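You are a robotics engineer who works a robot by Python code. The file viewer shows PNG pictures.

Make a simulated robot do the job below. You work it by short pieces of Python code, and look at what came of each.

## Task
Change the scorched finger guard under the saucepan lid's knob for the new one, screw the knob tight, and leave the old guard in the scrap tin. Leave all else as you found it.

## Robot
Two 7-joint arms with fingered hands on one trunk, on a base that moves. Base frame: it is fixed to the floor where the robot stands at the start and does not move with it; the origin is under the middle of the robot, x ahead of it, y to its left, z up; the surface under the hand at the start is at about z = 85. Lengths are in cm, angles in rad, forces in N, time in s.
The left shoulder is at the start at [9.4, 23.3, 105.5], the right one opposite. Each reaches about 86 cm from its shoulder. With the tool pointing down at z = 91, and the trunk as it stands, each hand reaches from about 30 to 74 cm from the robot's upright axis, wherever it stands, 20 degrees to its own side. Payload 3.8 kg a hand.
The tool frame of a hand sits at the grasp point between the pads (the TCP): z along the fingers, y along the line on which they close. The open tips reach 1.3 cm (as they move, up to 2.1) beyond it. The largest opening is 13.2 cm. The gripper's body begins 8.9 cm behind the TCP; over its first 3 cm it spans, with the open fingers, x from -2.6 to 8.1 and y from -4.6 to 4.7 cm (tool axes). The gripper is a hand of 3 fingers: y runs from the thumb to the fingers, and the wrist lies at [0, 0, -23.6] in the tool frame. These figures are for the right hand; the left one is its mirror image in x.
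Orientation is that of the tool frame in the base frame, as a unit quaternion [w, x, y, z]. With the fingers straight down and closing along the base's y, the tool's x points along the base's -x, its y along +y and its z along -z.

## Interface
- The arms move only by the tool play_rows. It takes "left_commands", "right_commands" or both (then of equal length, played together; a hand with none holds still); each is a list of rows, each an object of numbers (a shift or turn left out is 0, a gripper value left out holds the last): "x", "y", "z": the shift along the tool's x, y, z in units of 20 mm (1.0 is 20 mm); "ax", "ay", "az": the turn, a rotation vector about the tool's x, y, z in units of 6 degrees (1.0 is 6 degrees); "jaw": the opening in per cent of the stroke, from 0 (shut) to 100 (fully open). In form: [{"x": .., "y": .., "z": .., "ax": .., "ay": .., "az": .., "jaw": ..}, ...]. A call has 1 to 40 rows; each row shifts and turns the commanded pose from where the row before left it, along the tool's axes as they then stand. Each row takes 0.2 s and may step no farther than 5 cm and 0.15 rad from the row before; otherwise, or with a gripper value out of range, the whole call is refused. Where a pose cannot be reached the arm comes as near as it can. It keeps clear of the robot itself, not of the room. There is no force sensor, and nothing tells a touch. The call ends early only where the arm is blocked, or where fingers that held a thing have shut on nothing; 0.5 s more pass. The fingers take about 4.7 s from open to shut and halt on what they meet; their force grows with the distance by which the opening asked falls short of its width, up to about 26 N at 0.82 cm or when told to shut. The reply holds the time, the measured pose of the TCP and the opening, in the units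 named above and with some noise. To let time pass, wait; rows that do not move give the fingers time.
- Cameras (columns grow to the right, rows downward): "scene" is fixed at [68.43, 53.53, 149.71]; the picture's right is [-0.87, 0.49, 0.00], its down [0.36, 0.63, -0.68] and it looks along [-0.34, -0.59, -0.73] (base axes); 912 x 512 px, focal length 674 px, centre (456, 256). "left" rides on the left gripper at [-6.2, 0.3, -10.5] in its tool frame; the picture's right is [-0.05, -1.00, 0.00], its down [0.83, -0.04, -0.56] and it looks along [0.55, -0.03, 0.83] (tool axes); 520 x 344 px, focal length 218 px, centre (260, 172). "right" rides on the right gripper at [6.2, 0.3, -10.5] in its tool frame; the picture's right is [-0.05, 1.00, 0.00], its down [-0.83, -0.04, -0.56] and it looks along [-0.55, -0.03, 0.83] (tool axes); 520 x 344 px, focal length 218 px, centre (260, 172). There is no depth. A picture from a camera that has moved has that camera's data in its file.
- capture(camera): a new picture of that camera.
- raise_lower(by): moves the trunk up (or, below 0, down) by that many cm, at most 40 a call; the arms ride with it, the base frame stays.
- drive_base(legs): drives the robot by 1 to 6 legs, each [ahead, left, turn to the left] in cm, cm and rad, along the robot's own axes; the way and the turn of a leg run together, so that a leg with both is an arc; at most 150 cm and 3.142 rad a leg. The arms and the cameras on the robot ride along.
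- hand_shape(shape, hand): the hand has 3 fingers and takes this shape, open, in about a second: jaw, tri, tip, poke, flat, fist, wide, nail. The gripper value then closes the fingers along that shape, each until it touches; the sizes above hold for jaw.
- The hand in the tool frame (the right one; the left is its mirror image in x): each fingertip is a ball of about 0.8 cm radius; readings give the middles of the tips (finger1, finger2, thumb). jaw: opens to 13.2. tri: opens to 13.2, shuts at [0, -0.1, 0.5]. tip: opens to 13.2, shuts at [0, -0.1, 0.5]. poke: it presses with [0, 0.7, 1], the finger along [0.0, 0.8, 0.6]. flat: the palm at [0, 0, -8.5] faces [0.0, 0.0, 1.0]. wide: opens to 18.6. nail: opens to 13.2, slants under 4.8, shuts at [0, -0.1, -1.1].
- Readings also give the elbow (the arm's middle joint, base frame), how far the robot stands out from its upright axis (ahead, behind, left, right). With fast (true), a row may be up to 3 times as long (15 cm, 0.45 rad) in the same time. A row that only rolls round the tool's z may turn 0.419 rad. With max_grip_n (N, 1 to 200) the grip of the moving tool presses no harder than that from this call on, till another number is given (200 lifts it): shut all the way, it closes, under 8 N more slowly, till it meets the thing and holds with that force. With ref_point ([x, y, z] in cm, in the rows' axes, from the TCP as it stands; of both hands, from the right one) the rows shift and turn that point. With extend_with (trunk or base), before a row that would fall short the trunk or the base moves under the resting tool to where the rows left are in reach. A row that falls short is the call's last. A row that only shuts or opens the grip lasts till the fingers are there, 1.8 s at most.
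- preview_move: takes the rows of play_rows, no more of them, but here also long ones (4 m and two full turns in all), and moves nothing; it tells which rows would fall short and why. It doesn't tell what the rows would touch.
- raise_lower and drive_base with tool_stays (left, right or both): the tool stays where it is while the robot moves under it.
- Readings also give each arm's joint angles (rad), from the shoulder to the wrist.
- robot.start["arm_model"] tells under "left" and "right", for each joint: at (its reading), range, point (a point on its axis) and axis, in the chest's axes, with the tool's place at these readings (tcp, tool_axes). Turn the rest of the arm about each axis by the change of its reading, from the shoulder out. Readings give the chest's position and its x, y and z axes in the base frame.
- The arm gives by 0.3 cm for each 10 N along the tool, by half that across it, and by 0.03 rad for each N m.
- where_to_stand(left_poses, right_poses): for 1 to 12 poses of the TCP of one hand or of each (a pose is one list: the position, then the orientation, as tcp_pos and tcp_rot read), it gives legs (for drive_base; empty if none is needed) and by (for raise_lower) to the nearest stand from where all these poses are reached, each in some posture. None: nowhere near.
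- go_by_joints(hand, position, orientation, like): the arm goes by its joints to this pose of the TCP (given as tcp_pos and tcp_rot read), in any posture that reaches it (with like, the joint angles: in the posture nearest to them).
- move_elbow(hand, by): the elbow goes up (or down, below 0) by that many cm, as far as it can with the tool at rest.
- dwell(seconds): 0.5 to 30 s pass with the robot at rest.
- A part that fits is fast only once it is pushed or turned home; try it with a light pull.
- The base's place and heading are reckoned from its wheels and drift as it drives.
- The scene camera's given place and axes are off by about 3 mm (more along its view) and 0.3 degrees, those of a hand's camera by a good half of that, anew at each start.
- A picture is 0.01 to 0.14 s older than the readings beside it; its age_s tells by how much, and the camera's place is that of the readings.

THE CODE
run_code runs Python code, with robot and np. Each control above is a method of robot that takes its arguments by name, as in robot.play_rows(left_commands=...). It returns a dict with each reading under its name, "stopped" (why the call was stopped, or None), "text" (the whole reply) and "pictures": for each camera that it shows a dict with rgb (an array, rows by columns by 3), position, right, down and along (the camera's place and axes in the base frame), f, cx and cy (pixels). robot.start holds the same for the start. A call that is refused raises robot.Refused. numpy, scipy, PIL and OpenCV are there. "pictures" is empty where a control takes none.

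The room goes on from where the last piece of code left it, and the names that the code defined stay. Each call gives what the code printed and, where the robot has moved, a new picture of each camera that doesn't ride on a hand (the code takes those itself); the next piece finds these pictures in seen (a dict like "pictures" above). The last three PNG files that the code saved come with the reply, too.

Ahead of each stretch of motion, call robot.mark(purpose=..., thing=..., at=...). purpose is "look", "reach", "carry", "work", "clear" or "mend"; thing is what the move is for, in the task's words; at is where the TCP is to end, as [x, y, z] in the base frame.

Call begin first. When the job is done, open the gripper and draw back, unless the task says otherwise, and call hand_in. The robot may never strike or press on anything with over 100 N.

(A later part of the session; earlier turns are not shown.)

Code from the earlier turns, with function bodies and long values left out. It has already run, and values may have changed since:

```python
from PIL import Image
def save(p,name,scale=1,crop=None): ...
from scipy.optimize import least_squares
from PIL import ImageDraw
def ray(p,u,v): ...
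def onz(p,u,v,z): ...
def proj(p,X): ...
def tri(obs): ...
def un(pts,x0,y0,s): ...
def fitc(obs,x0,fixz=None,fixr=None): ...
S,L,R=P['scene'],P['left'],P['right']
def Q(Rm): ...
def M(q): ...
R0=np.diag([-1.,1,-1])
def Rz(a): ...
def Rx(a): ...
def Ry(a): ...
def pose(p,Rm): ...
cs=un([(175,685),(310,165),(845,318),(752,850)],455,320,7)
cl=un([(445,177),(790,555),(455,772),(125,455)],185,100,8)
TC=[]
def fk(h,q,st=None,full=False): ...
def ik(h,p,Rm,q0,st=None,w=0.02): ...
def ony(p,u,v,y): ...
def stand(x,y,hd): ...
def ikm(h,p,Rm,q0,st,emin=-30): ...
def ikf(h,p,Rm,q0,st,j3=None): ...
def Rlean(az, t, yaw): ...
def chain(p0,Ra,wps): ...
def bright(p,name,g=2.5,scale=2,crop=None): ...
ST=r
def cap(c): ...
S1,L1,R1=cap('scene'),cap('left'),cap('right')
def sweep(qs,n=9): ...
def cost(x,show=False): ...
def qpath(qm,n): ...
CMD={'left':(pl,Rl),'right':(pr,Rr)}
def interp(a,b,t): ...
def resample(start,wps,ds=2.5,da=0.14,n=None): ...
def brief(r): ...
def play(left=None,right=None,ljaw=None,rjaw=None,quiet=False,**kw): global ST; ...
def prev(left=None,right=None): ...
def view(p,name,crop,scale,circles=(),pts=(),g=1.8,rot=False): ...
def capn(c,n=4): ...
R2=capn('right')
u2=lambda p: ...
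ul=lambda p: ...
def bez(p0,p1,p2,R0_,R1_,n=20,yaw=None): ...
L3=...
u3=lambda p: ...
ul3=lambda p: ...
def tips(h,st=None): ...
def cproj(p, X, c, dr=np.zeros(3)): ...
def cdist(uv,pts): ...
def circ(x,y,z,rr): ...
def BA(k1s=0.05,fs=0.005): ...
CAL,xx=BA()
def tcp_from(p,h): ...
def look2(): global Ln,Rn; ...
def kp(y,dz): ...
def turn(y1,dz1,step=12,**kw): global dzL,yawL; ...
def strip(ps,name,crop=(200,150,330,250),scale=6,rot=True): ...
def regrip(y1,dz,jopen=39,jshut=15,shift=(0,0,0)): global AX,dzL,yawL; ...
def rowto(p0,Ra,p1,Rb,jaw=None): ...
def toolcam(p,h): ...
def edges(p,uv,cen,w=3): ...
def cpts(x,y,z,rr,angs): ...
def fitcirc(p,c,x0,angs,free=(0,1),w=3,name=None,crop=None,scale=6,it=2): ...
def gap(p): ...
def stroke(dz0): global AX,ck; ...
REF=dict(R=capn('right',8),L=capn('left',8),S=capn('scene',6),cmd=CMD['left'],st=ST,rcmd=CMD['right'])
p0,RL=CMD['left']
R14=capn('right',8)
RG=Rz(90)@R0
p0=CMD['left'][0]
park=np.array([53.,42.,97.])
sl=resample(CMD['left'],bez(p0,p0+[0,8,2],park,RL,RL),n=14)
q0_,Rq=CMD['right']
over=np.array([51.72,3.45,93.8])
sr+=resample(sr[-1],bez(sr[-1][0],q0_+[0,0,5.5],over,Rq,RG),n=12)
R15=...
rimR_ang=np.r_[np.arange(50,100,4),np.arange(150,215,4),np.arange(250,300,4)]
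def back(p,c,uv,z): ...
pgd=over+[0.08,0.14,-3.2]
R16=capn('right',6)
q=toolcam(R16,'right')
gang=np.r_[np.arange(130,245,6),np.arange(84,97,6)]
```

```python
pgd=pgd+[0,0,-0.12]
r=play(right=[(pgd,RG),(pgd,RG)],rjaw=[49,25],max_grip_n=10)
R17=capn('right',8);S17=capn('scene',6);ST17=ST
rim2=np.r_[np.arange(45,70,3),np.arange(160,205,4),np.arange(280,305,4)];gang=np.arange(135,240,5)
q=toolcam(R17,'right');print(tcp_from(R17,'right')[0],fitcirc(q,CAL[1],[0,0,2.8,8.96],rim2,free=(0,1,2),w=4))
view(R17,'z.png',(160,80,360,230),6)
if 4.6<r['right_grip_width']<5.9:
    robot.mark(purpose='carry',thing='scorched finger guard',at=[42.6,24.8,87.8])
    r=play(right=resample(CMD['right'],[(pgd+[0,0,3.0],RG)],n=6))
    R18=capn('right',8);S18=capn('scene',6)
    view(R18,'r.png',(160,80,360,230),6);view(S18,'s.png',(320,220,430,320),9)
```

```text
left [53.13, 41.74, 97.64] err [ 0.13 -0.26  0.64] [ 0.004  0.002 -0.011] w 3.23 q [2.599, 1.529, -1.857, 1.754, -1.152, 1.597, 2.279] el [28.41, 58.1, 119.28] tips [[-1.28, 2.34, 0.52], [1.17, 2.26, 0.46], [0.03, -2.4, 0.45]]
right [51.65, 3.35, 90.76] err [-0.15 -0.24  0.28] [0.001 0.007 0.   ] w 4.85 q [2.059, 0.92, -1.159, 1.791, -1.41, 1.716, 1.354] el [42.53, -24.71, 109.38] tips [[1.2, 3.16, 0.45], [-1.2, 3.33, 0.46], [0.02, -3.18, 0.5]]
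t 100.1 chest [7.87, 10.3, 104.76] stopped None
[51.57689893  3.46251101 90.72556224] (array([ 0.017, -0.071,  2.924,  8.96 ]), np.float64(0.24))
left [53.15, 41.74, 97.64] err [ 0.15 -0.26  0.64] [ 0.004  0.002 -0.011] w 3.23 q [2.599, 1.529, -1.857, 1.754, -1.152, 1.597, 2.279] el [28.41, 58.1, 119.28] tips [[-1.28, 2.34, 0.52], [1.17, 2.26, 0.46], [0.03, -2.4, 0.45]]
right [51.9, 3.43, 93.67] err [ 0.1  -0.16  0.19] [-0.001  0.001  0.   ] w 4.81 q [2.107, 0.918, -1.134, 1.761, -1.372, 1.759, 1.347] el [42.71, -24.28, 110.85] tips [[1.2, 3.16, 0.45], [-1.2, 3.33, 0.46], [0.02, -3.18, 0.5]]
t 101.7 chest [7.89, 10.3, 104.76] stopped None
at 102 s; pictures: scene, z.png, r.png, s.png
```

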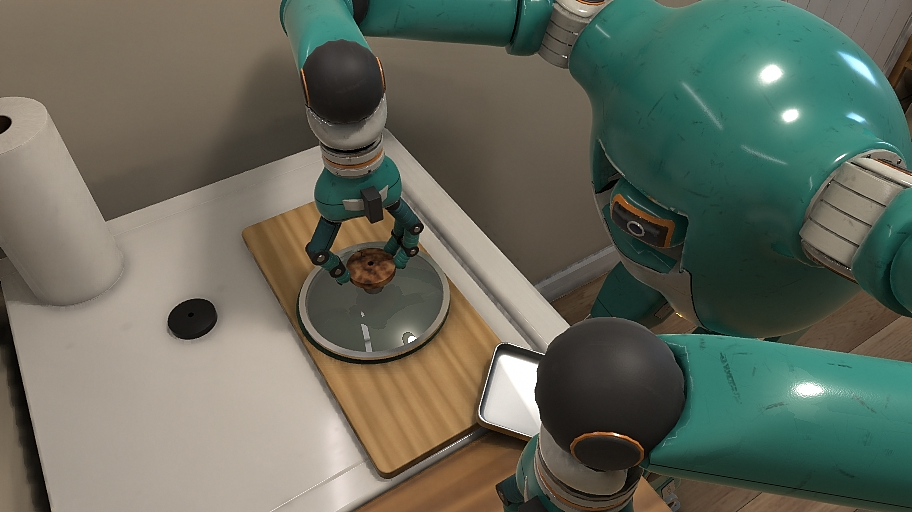

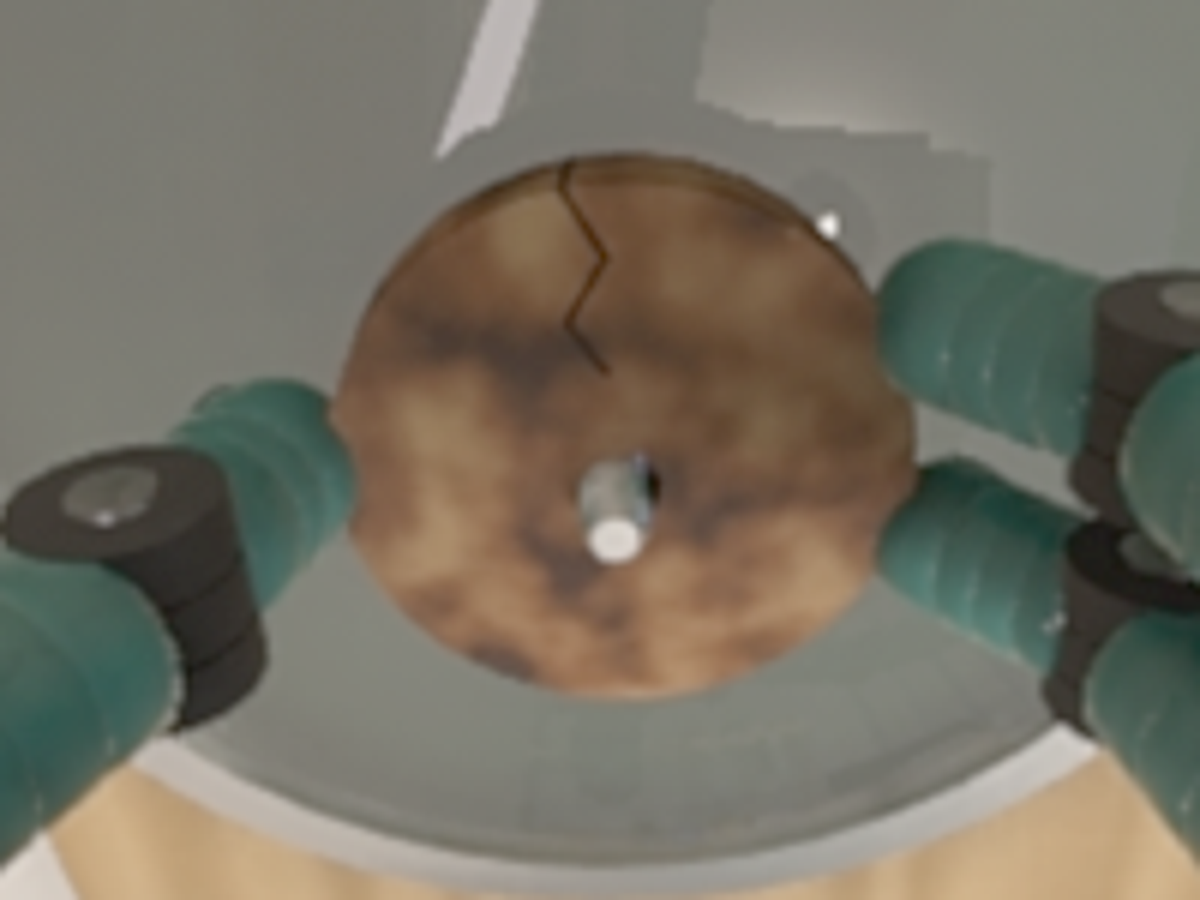

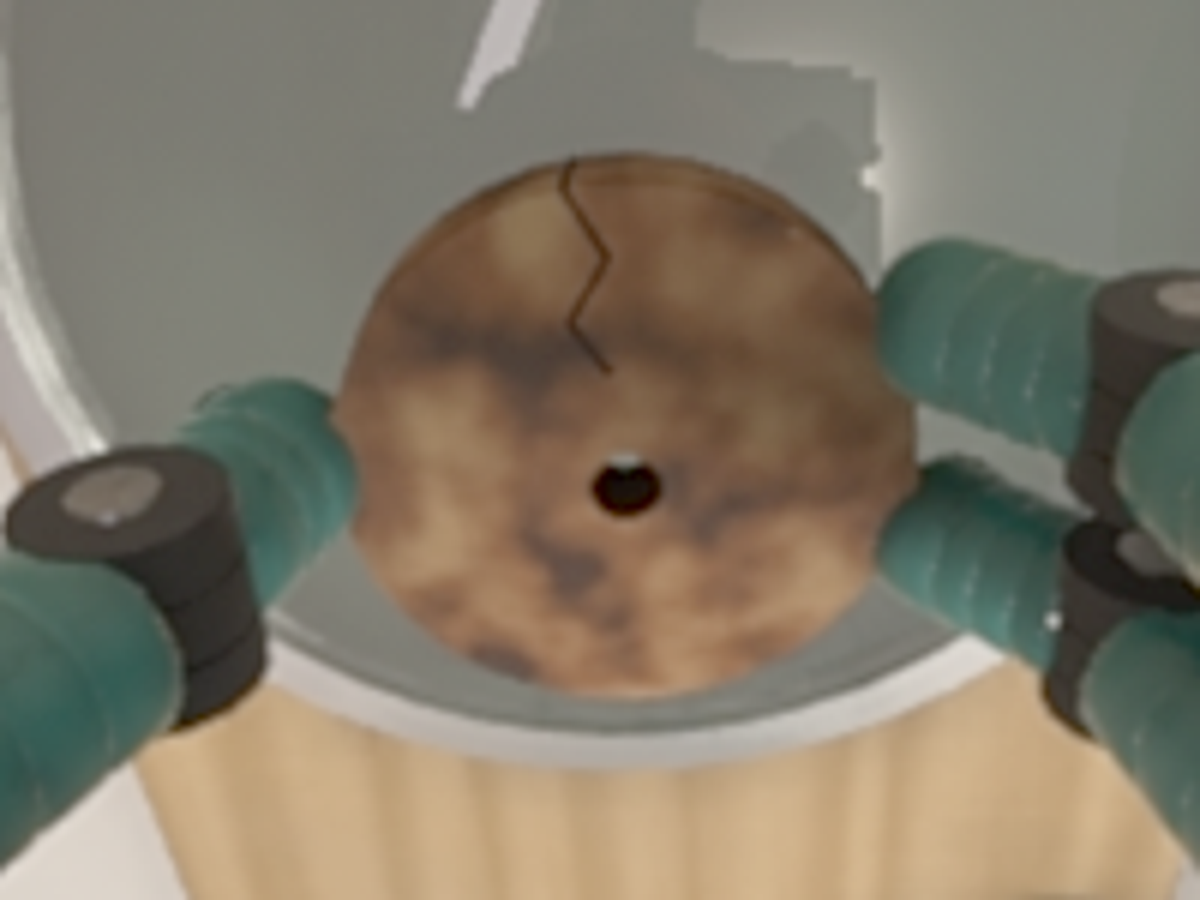

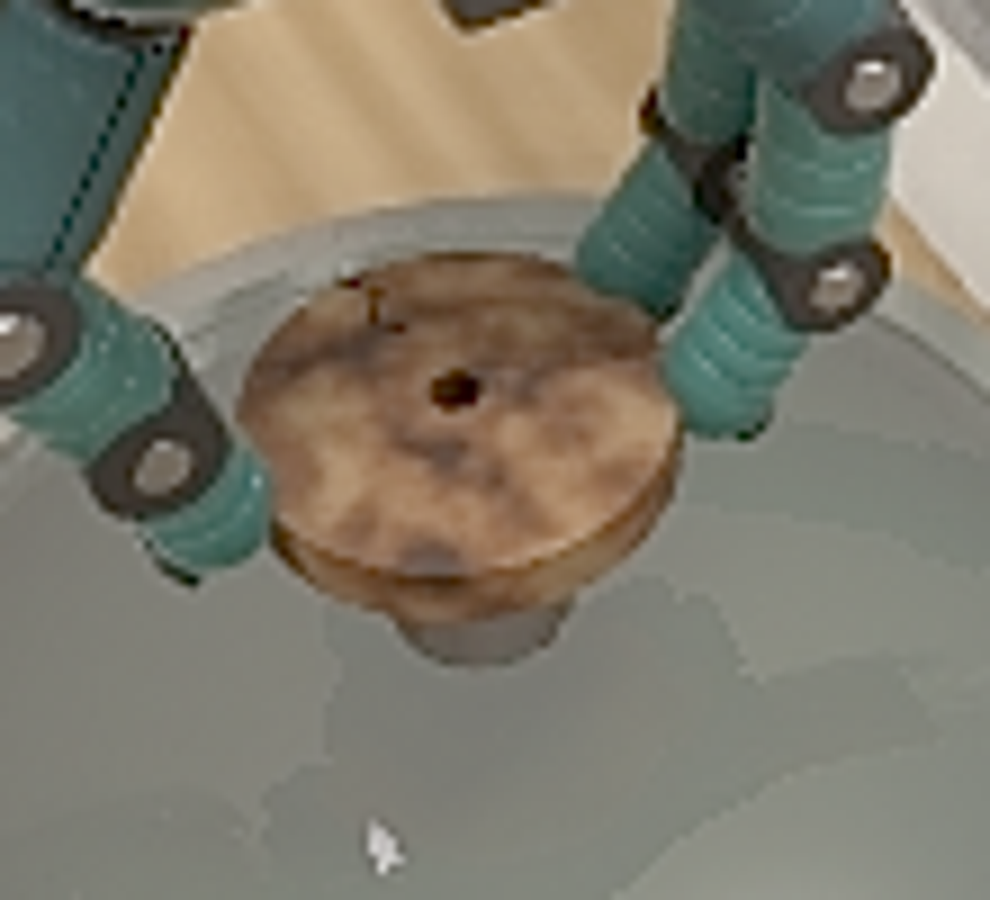

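```python
RT=Rx(-11.4)@RG;nt=Rx(-11.4)@np.array([0,0,1.])
p0=CMD['right'][0];ptin=np.array([42.65,24.4,87.6]);pre=ptin+4*nt
sr=resample(CMD['right'],bez(p0,[44.5,21,94],pre,RG,RT),n=11)
if prev(right=sr+[(ptin,RT)]):
    r=play(right=sr)
    R19=capn('right',6);view(R19,'r.png',(100,0,420,260),4,pts=[X+[0.07,-0.25,0.2] for X in TC])
    view(R18,'z.png',(220,190,440,344),5,pts=[X+[0.07,-0.25,0.2] for X in TC])
```

```text
every row is in reach
right fingertips at the last pose, as now bent (base frame): [[39.4, 23.0, 87.4], [39.3, 25.3, 87.0], [45.8, 24.2, 87.3]]
left [53.15, 41.74, 97.66] err [ 0.15 -0.26  0.66] [ 0.004  0.002 -0.011] w 3.23 q [2.604, 1.529, -1.859, 1.752, -1.152, 1.599, 2.279] el [28.7, 58.46, 119.31] tips [[-1.17, 2.26, 0.5], [1.17, 2.26, 0.46], [0.03, -2.4, 0.45]]
right [42.61, 24.97, 91.63] err [-0.04 -0.22  0.11] [ 0.002 -0.002 -0.001] w 4.81 q [2.423, 0.213, -1.381, 1.312, -1.258, 1.737, 1.62] el [41.26, -0.42, 114.7] tips [[1.2, 3.16, 0.45], [-1.2, 3.33, 0.46], [0.02, -3.18, 0.5]]
t 104.3 chest [8.01, 10.24, 104.58] stopped None
at 104 s; pictures: scene, r.png, z.png
```

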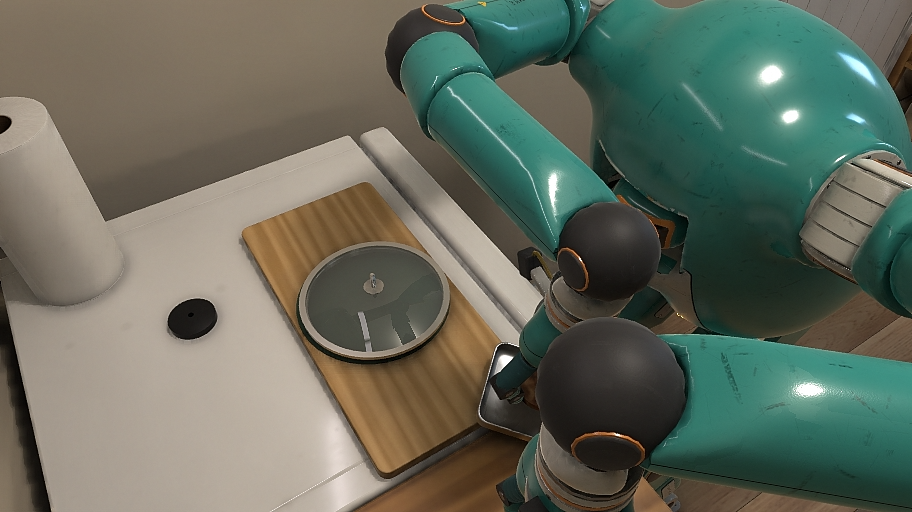

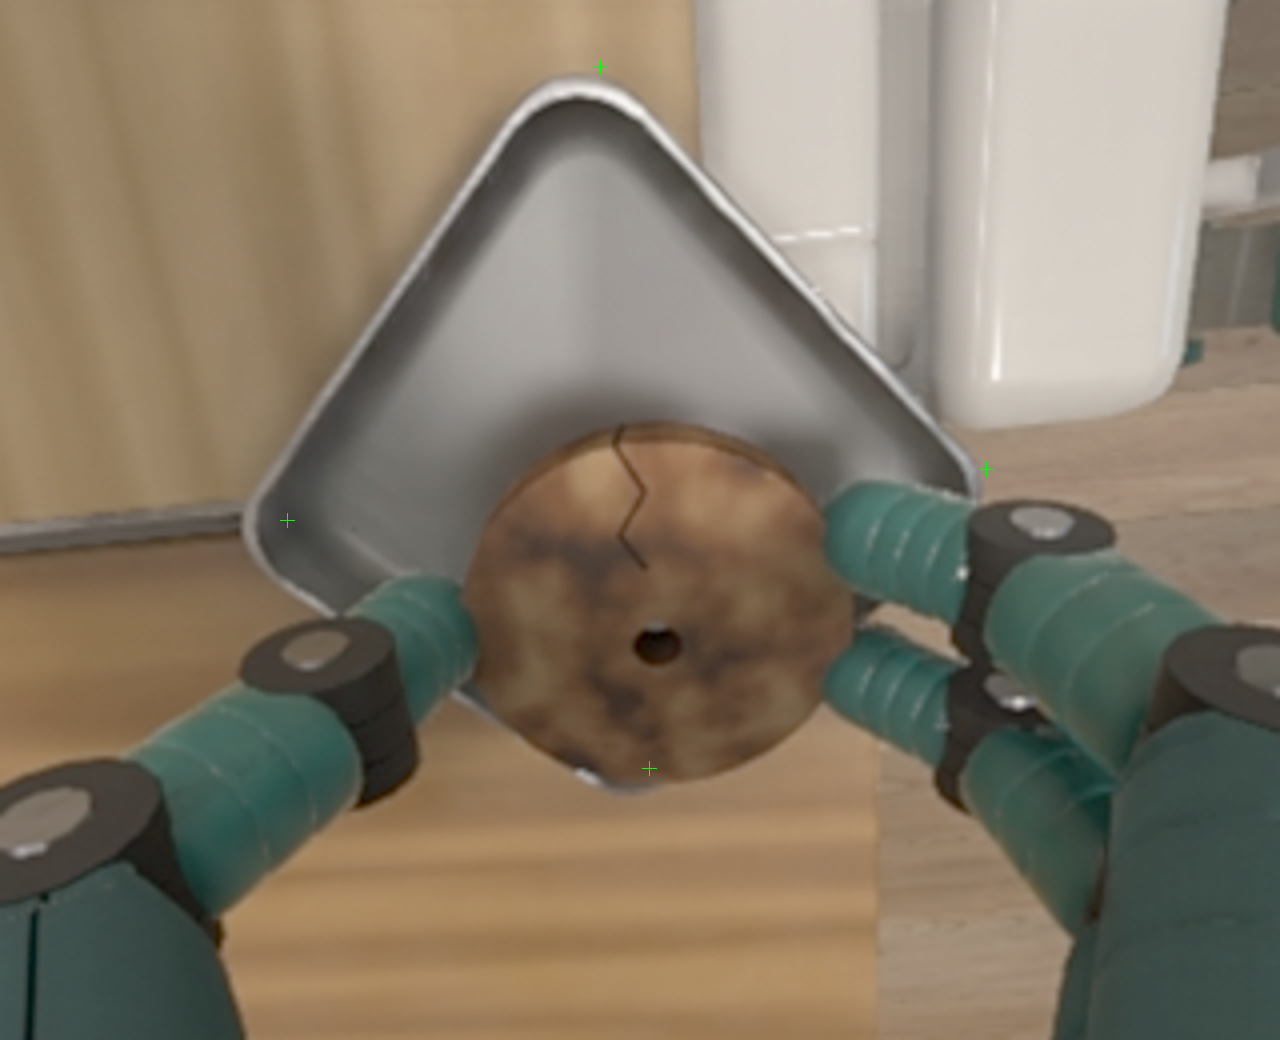

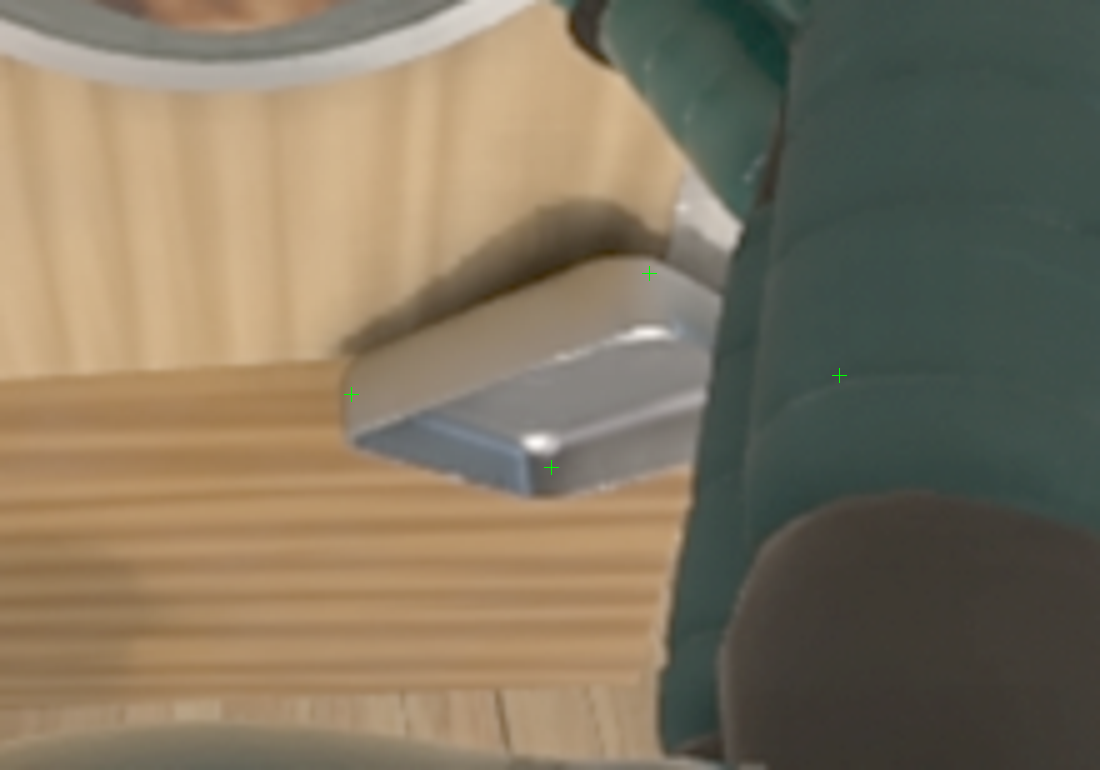

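```python
def ctri(obs):
    s=least_squares(lambda X:np.concatenate([cproj(p,X,c)[0]-uv for p,c,uv in obs]),tri([(p,*uv) for p,c,uv in obs])[0]);return s.x.round(2),s.fun.round(1)
T2=[]
for a,b in [((250,525),(350,440)),((580,88),(650,332)),((622,790),(540,496))]:
    X,e=ctri([(R19,CAL[1],un([a],100,0,4)[0]),(R18,CAL[1],un([b],220,190,5)[0])]);print(X,e);T2.append(X)
for h in [1.4,1.6,1.8,2.0,2.2]: print(h,(cproj(R18,T2[1]-h*nt+[0,0.1,0],CAL[1])-[220,190])*5)
print(back(R19,CAL[1],un([(975,480)],100,0,4)[0],T2[0][2]),tcp_from(R19,'right')[0])
S19=capn('scene',8);view(S19,'s.png',(345,260,405,310),16)
```

```text
[49.04 23.4  89.02] [-0.7  0.4  1.3 -0.9]
[43.12 17.92 90.04] [-0.1  0.   0.1 -0. ]
[43.35 29.41 87.6 ] [-0.1  0.   0.1 -0.1]
1.4 [[630.73806927 272.1721282 ]]
1.6 [[628.16851742 263.63751731]]
1.8 [[625.62800639 255.1994942 ]]
2.0 [[623.11604752 246.85643148]]
2.2 [[620.63216305 238.60673802]]
[37.346 23.236] [42.49047969 24.97347399 91.64961557]
at 104 s; pictures: s.png
```

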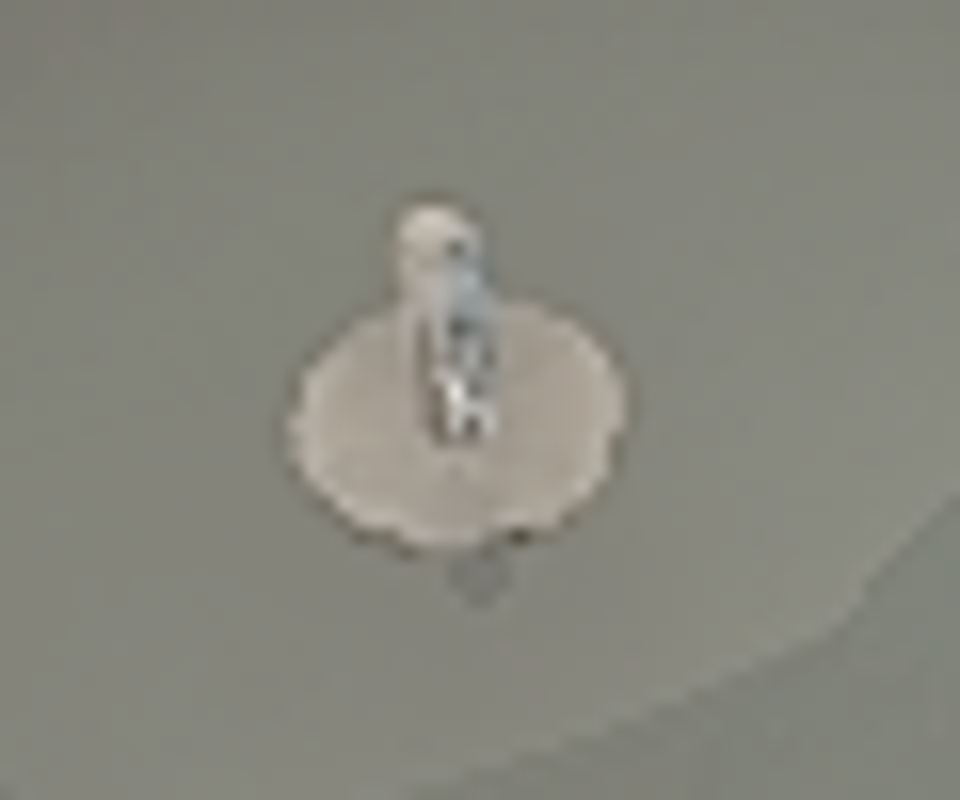

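```python
dr=xx[24:27]*[.2,.2,.05]
S0=dict(S);S0['position']=S['position']-dr;S0['ep']=1
L0=dict(L);L0['position']=L['position']-dr;L0['ep']=1
o19=un([(250,525),(580,88),(975,485),(622,790)],100,0,4);o18=un([(350,440),(650,332),(0,0),(540,496)],220,190,5)
T3=[]
for i in range(4):
    obs=[(R19,CAL[1],o19[i]),(S0,CAL[2],cs[i]),(L0,CAL[0],cl[i])]+([(R18,CAL[1],o18[i])] if i!=2 else [])
    X,e=ctri(obs);print(X,e);T3.append(X)
print(np.mean(T3,0))
def marks(p,c,Xs,name,crop,scale,rot=False):
    view(p,name,crop,scale);im=Image.open(name);d=ImageDraw.Draw(im)
    for u,v in (cproj(p,np.array(Xs),c)-crop[:2])*scale: d.line([u-7,v,u+7,v],fill=(255,0,0),width=2);d.line([u,v-7,u,v+7],fill=(255,0,0),width=2)
    (im.rotate(180) if rot else im).save(name)
marks(R2,CAL[1],T3+[X-1.8*nt for X in T3],'r.png',(210,105,300,155),12,True)
marks(L3,CAL[0],T3+[X-1.8*nt for X in T3],'l.png',(380,95,520,205),8)
```

```text
[49.22 23.7  88.59] [ 0.4  3.5 -0.4 -3.2  1.8 -1.2 -0.6 -2.8]
[43.15 17.92 89.93] [-0.7  0.6  1.2 -1.1  0.8  0.9 -0.6 -0.9]
[37.03 23.51 88.26] [ 0.5  0.6 -0.3  0.   1.  -0.8]
[43.25 29.67 87.35] [ 1.4  1.3 -1.7 -0.5 -0.4 -0.8  0.1 -0.9]
[43.1625 23.7    88.5325]
at 104 s; pictures: r.png, l.png
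```

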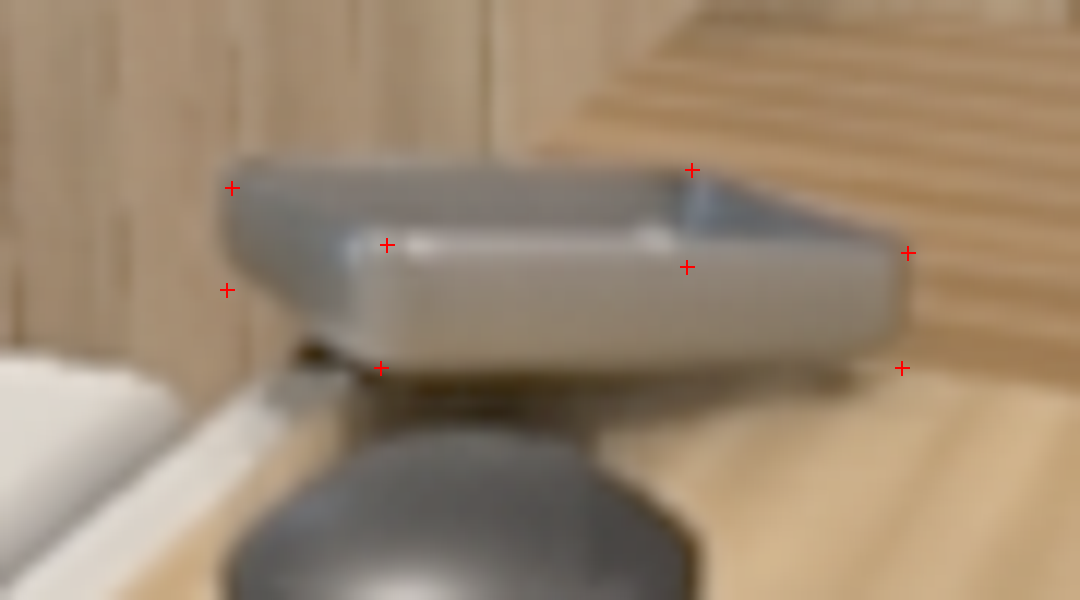

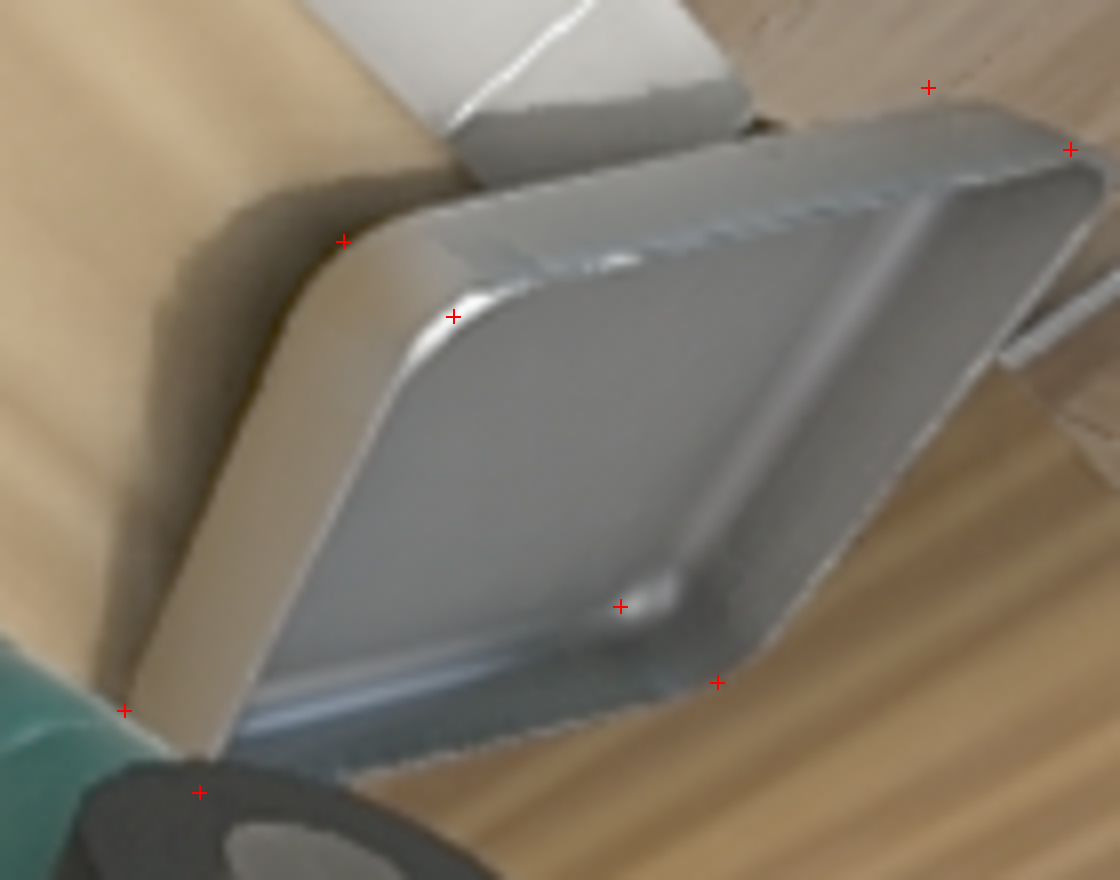

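```python
p0=CMD['right'][0];ptin=p0+[1.2,-1.26,-3.08]
robot.mark(purpose='carry',thing='scorched finger guard',at=ptin.tolist())
r=play(right=resample(CMD['right'],bez(p0,ptin+2.2*nt,ptin,RT,RT),n=6))
R20=capn('right',4);view(R20,'r.png',(100,0,420,280),4)
S20=capn('scene',3);strip([S19,S20],'s.png',(465,325,565,450),6,rot=False)
```

```text
left [53.16, 41.75, 97.63] err [ 0.16 -0.25  0.63] [ 0.004  0.002 -0.011] w 3.23 q [2.602, 1.529, -1.859, 1.752, -1.152, 1.599, 2.279] el [28.7, 58.46, 119.31] tips [[-1.17, 2.26, 0.5], [1.17, 2.26, 0.46], [0.03, -2.4, 0.45]]
right [43.7, 23.77, 88.46] err [-0.15 -0.16  0.02] [ 0.008  0.001 -0.003] w 4.81 q [2.365, 0.243, -1.415, 1.356, -1.302, 1.691, 1.611] el [42.15, -1.45, 113.15] tips [[1.2, 3.16, 0.45], [-1.2, 3.33, 0.46], [0.02, -3.18, 0.5]]
t 105.8 chest [8.02, 10.23, 104.58] stopped None
at 106 s; pictures: scene, r.png, s.png
```

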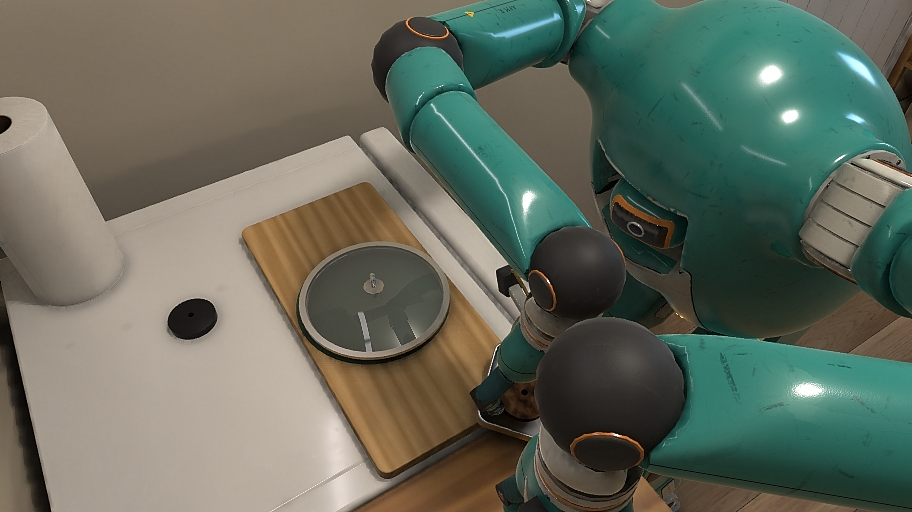

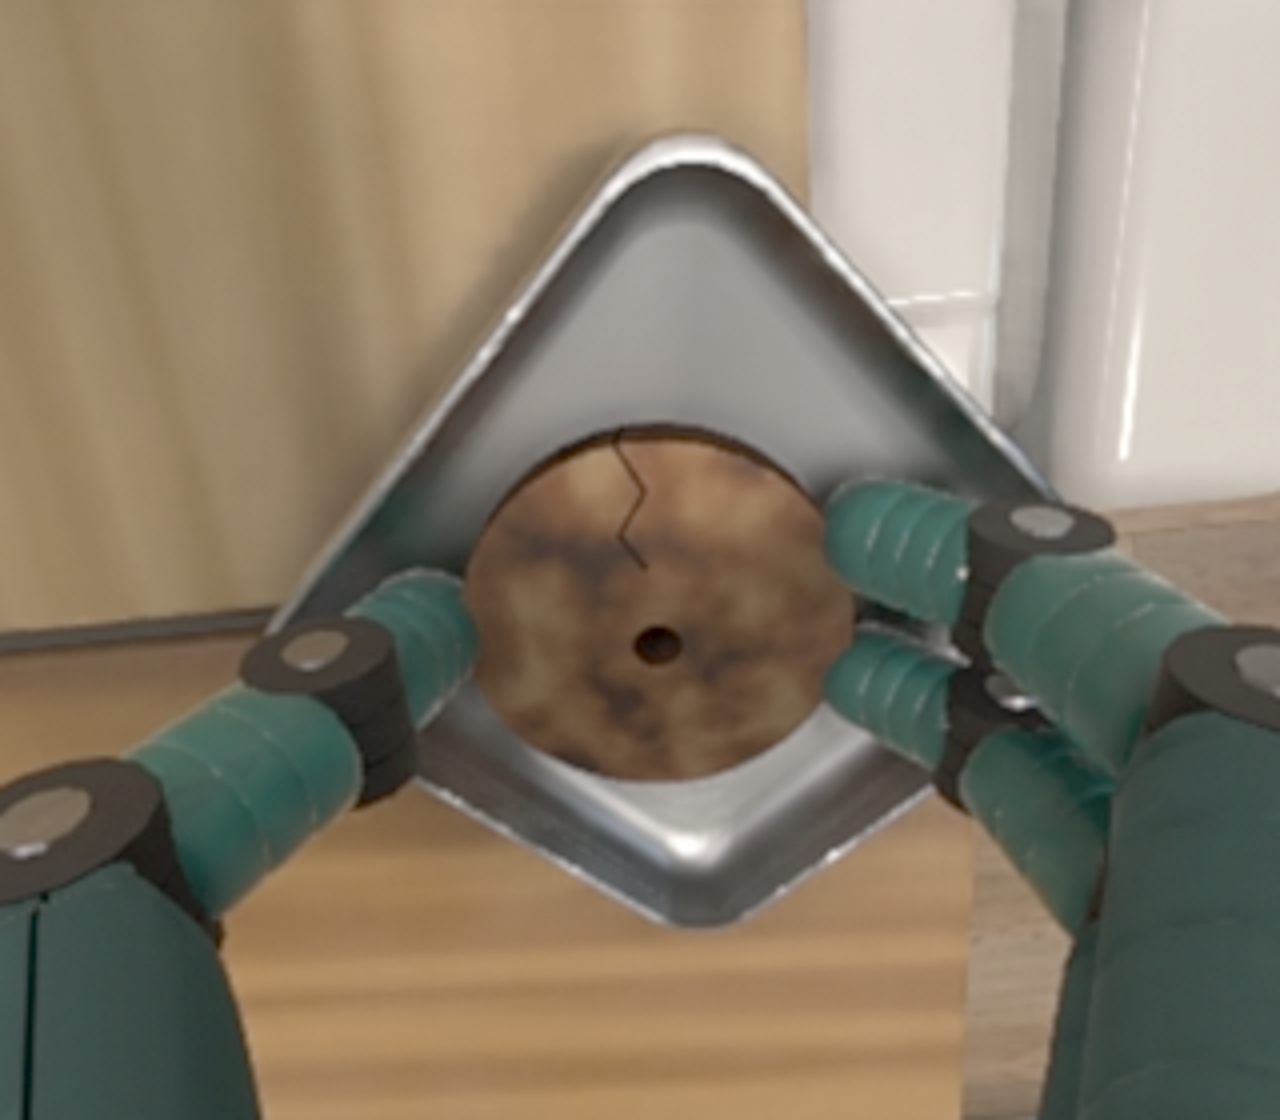

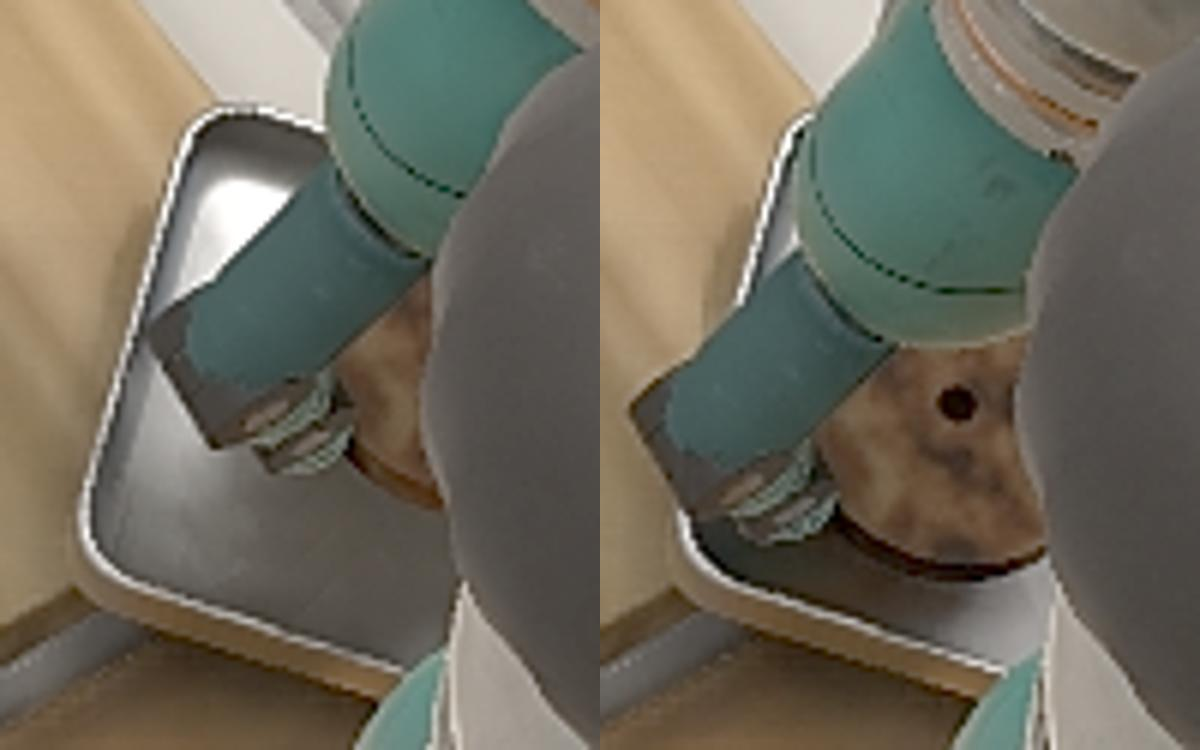

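```python
R0_=dict(R);R0_['position']=R['position']-dr;R0_['ep']=1
G,e=ctri([(R1,CAL[1],(553/2,317/2)),(R0_,CAL[1],(312+472/18,145+506/18)),(S0,CAL[2],(160+432/14,290+347/14))]);print(G,e)
robot.mark(purpose='clear',thing='scorched finger guard',at=(ptin+3*nt).tolist())
r=play(right=[(ptin,RT)]+resample((ptin,RT),[(ptin+3*nt,RT)],n=4),rjaw=44)
R21=capn('right',2);view(R21,'z.png',(100,0,420,280),3)
pn=np.array([G[0],G[1]+0.2,90.0])
sr=resample(CMD['right'],bez(CMD['right'][0],[52,17,102.5],pn,RT,RG),ds=3)
print([s[0].round(1) for s in sr])
ok=prev(right=sr+[(pn-[0,0,3.5],RG)])
```

```text
[71.54 -5.83 86.45] [ 1.  -0.1 -0.5 -0.7 -0.5 -0.3]
left [53.15, 41.74, 97.63] err [ 0.15 -0.26  0.63] [ 0.004  0.002 -0.011] w 3.23 q [2.602, 1.529, -1.859, 1.752, -1.152, 1.599, 2.279] el [28.7, 58.46, 119.31] tips [[-1.17, 2.26, 0.5], [1.17, 2.26, 0.46], [0.03, -2.4, 0.45]]
right [43.61, 24.49, 91.5] err [-0.24 -0.03  0.12] [ 0.008  0.001 -0.003] w 5.77 q [2.412, 0.23, -1.384, 1.304, -1.269, 1.738, 1.59] el [41.29, -0.98, 114.55] tips [[1.2, 3.7, 0.52], [-1.14, 3.68, 0.52], [0.02, -3.83, 0.47]]
t 107.8 chest [8.01, 10.23, 104.58] stopped None
[array([45.5, 23. , 93.2]), array([47.2, 21.2, 94.7]), array([49.1, 19.3, 95.7]), array([51.1, 17.3, 96.3]), array([53. , 15.2, 96.6]), array([55. , 13.1, 96.6]), array([56.9, 10.9, 96.4]), array([58.8,  8.8, 96. ]), array([60.7,  6.7, 95.4]), array([62.6,  4.6, 94.7]), array([64.4,  2.5, 93.9]), array([66.2,  0.5, 93.1]), array([68. , -1.6, 92.1]), array([69.8, -3.6, 91.1]), array([71.5, -5.6, 90. ])]
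every row is in reach
right fingertips at the last pose, as now bent (base frame): [[67.8, -6.9, 86.1], [67.8, -4.5, 86.1], [75.3, -5.7, 86.2]]
at 108 s; pictures: scene, z.png
```

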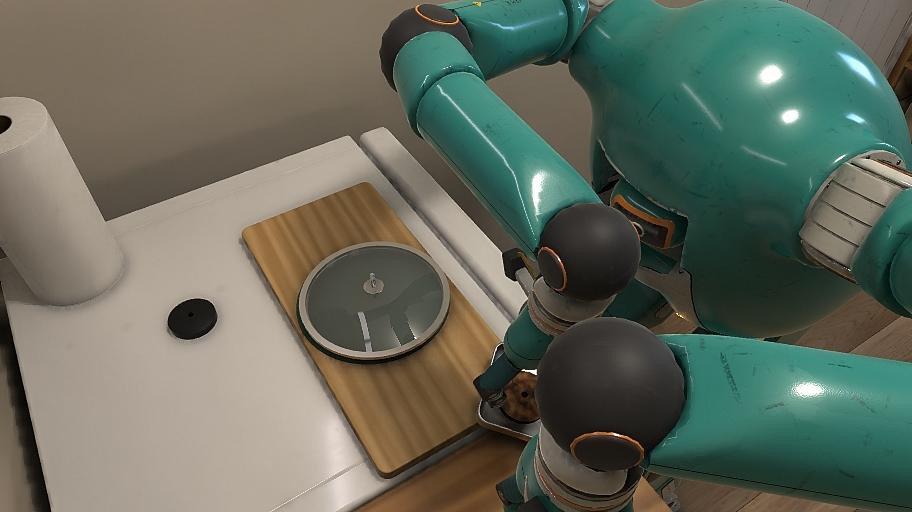

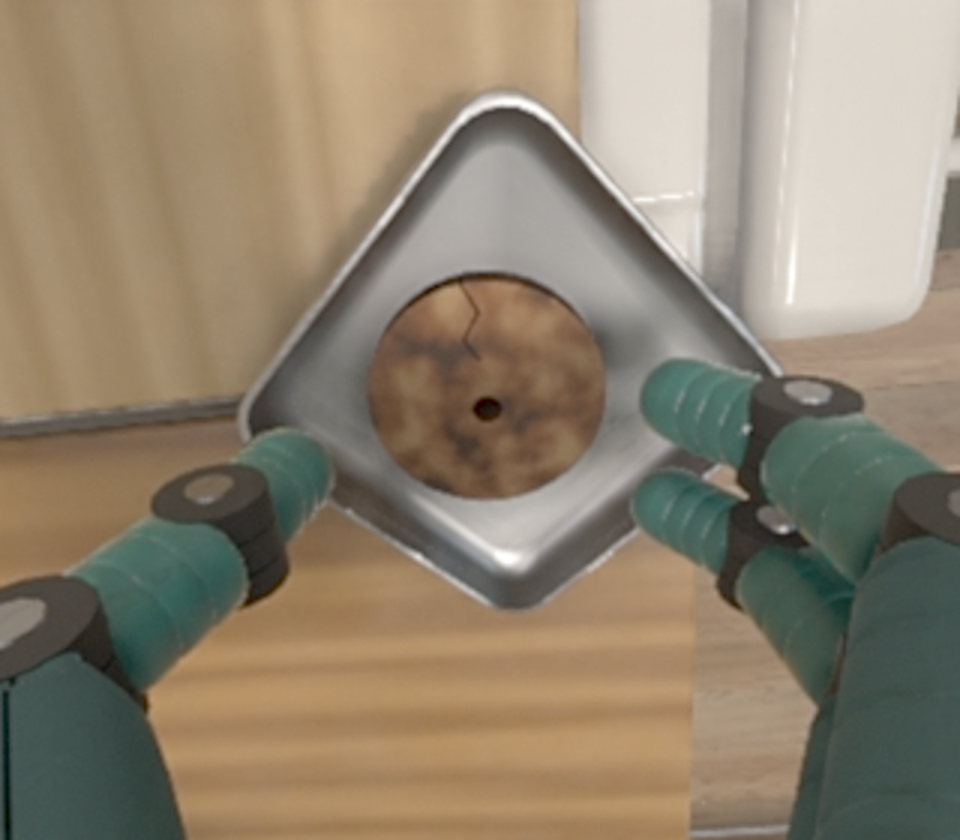

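```python
robot.mark(purpose='reach',thing='new finger guard',at=[71.5,-5.7,86.6])
r=play(right=sr,rjaw=52)
R22=capn('right',6);q=toolcam(R22,'right')
print(tcp_from(R22,'right')[0],fitcirc(q,CAL[1],[0,0,4,2.78],np.arange(70,291,8),free=(0,1,2),w=9,name='z.png',crop=(200,70,325,190),scale=8,it=3))
for p_,z_ in [(R15,3.6),(R21,3.6)]: print(fitcirc(toolcam(p_,'right'),CAL[1],[0,0,z_,2.78],np.arange(70,291,8),free=(0,1,2),w=4,it=3))
```

```text
left [53.14, 41.75, 97.64] err [ 0.14 -0.25  0.64] [ 0.004  0.002 -0.011] w 3.23 q [2.602, 1.529, -1.859, 1.752, -1.152, 1.599, 2.279] el [28.7, 58.46, 119.31] tips [[-1.17, 2.26, 0.5], [1.17, 2.26, 0.46], [0.03, -2.4, 0.45]]
right [71.56, -5.73, 90.0] err [ 0.02 -0.1   0.  ] [ 0.003 -0.     0.001] w 6.77 q [2.159, 0.712, -1.375, 0.737, -1.447, 1.669, 0.504] el [44.7, -17.63, 110.56] tips [[1.25, 4.26, 0.51], [-1.2, 4.22, 0.5], [0.01, -4.23, 0.46]]
t 111.4 chest [8.0, 10.24, 104.58] stopped None
[71.60218417 -5.75340542 90.01147356] (array([ 0.144, -0.131,  4.352,  2.78 ]), np.float64(0.12))
(array([-0.14 , -0.06 ,  3.634,  2.78 ]), np.float64(0.26))
(array([ 0.12 , -0.049,  3.813,  2.78 ]), np.float64(0.16))
at 111 s; pictures: scene, z.png
```

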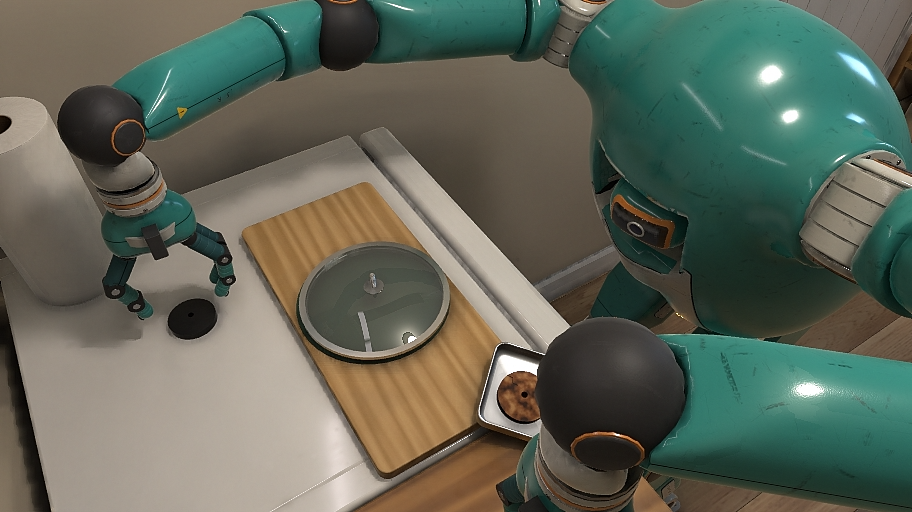

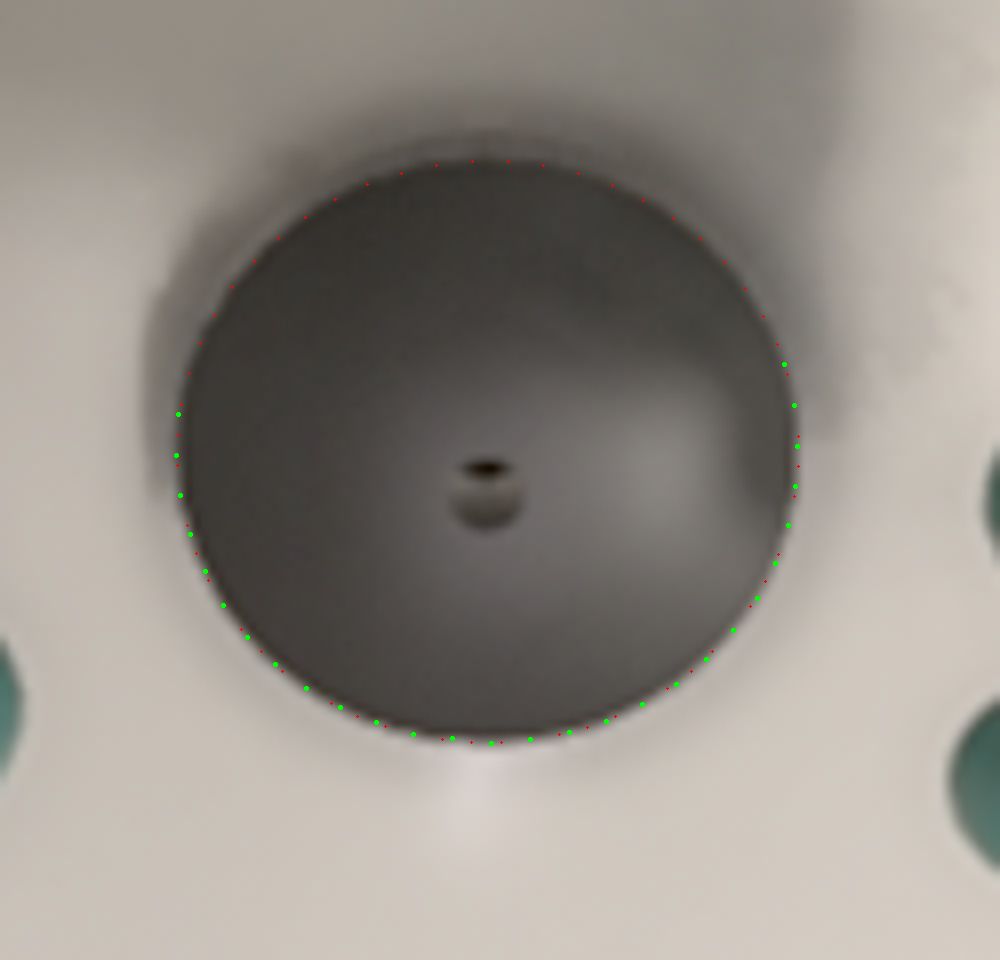

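```python
png=pn+[0.16,-0.19,-3.7]
r=play(right=resample(CMD['right'],[(png,RG)],n=6),rjaw=49)
R23=capn('right',6);q=toolcam(R23,'right');g3=np.r_[np.arange(84,276,6)]
print(tcp_from(R23,'right')[0],fitcirc(q,CAL[1],[0,0,0.5,2.78],g3,free=(0,1,2),w=3,name='z.png',crop=(160,80,360,230),scale=6,it=3))
print(fitcirc(toolcam(R16,'right'),CAL[1],[0,0,0.5,2.78],g3,free=(0,1,2),w=2,it=3))
view(capn('scene'),'s.png',(130,270,250,360),8)
```

```text
left [53.14, 41.74, 97.64] err [ 0.14 -0.26  0.64] [ 0.004  0.002 -0.011] w 3.23 q [2.602, 1.529, -1.859, 1.752, -1.152, 1.599, 2.279] el [28.7, 58.46, 119.31] tips [[-1.17, 2.26, 0.5], [1.17, 2.26, 0.46], [0.03, -2.4, 0.45]]
right [71.78, -5.96, 86.48] err [ 0.08 -0.14  0.18] [ 0.003 -0.     0.001] w 6.41 q [2.101, 0.719, -1.382, 0.78, -1.459, 1.609, 0.524] el [44.71, -18.32, 108.54] tips [[1.21, 4.02, 0.49], [-1.19, 4.0, 0.55], [-0.03, -4.12, 0.46]]
t 112.9 chest [8.0, 10.23, 104.59] stopped None
[71.55919125 -5.85041001 86.46695365] (array([ 0.08 , -0.112,  0.704,  2.78 ]), np.float64(0.28))
(array([0.   , 0.049, 0.42 , 2.78 ]), np.float64(0.34))
at 113 s; pictures: scene, z.png, s.png
```

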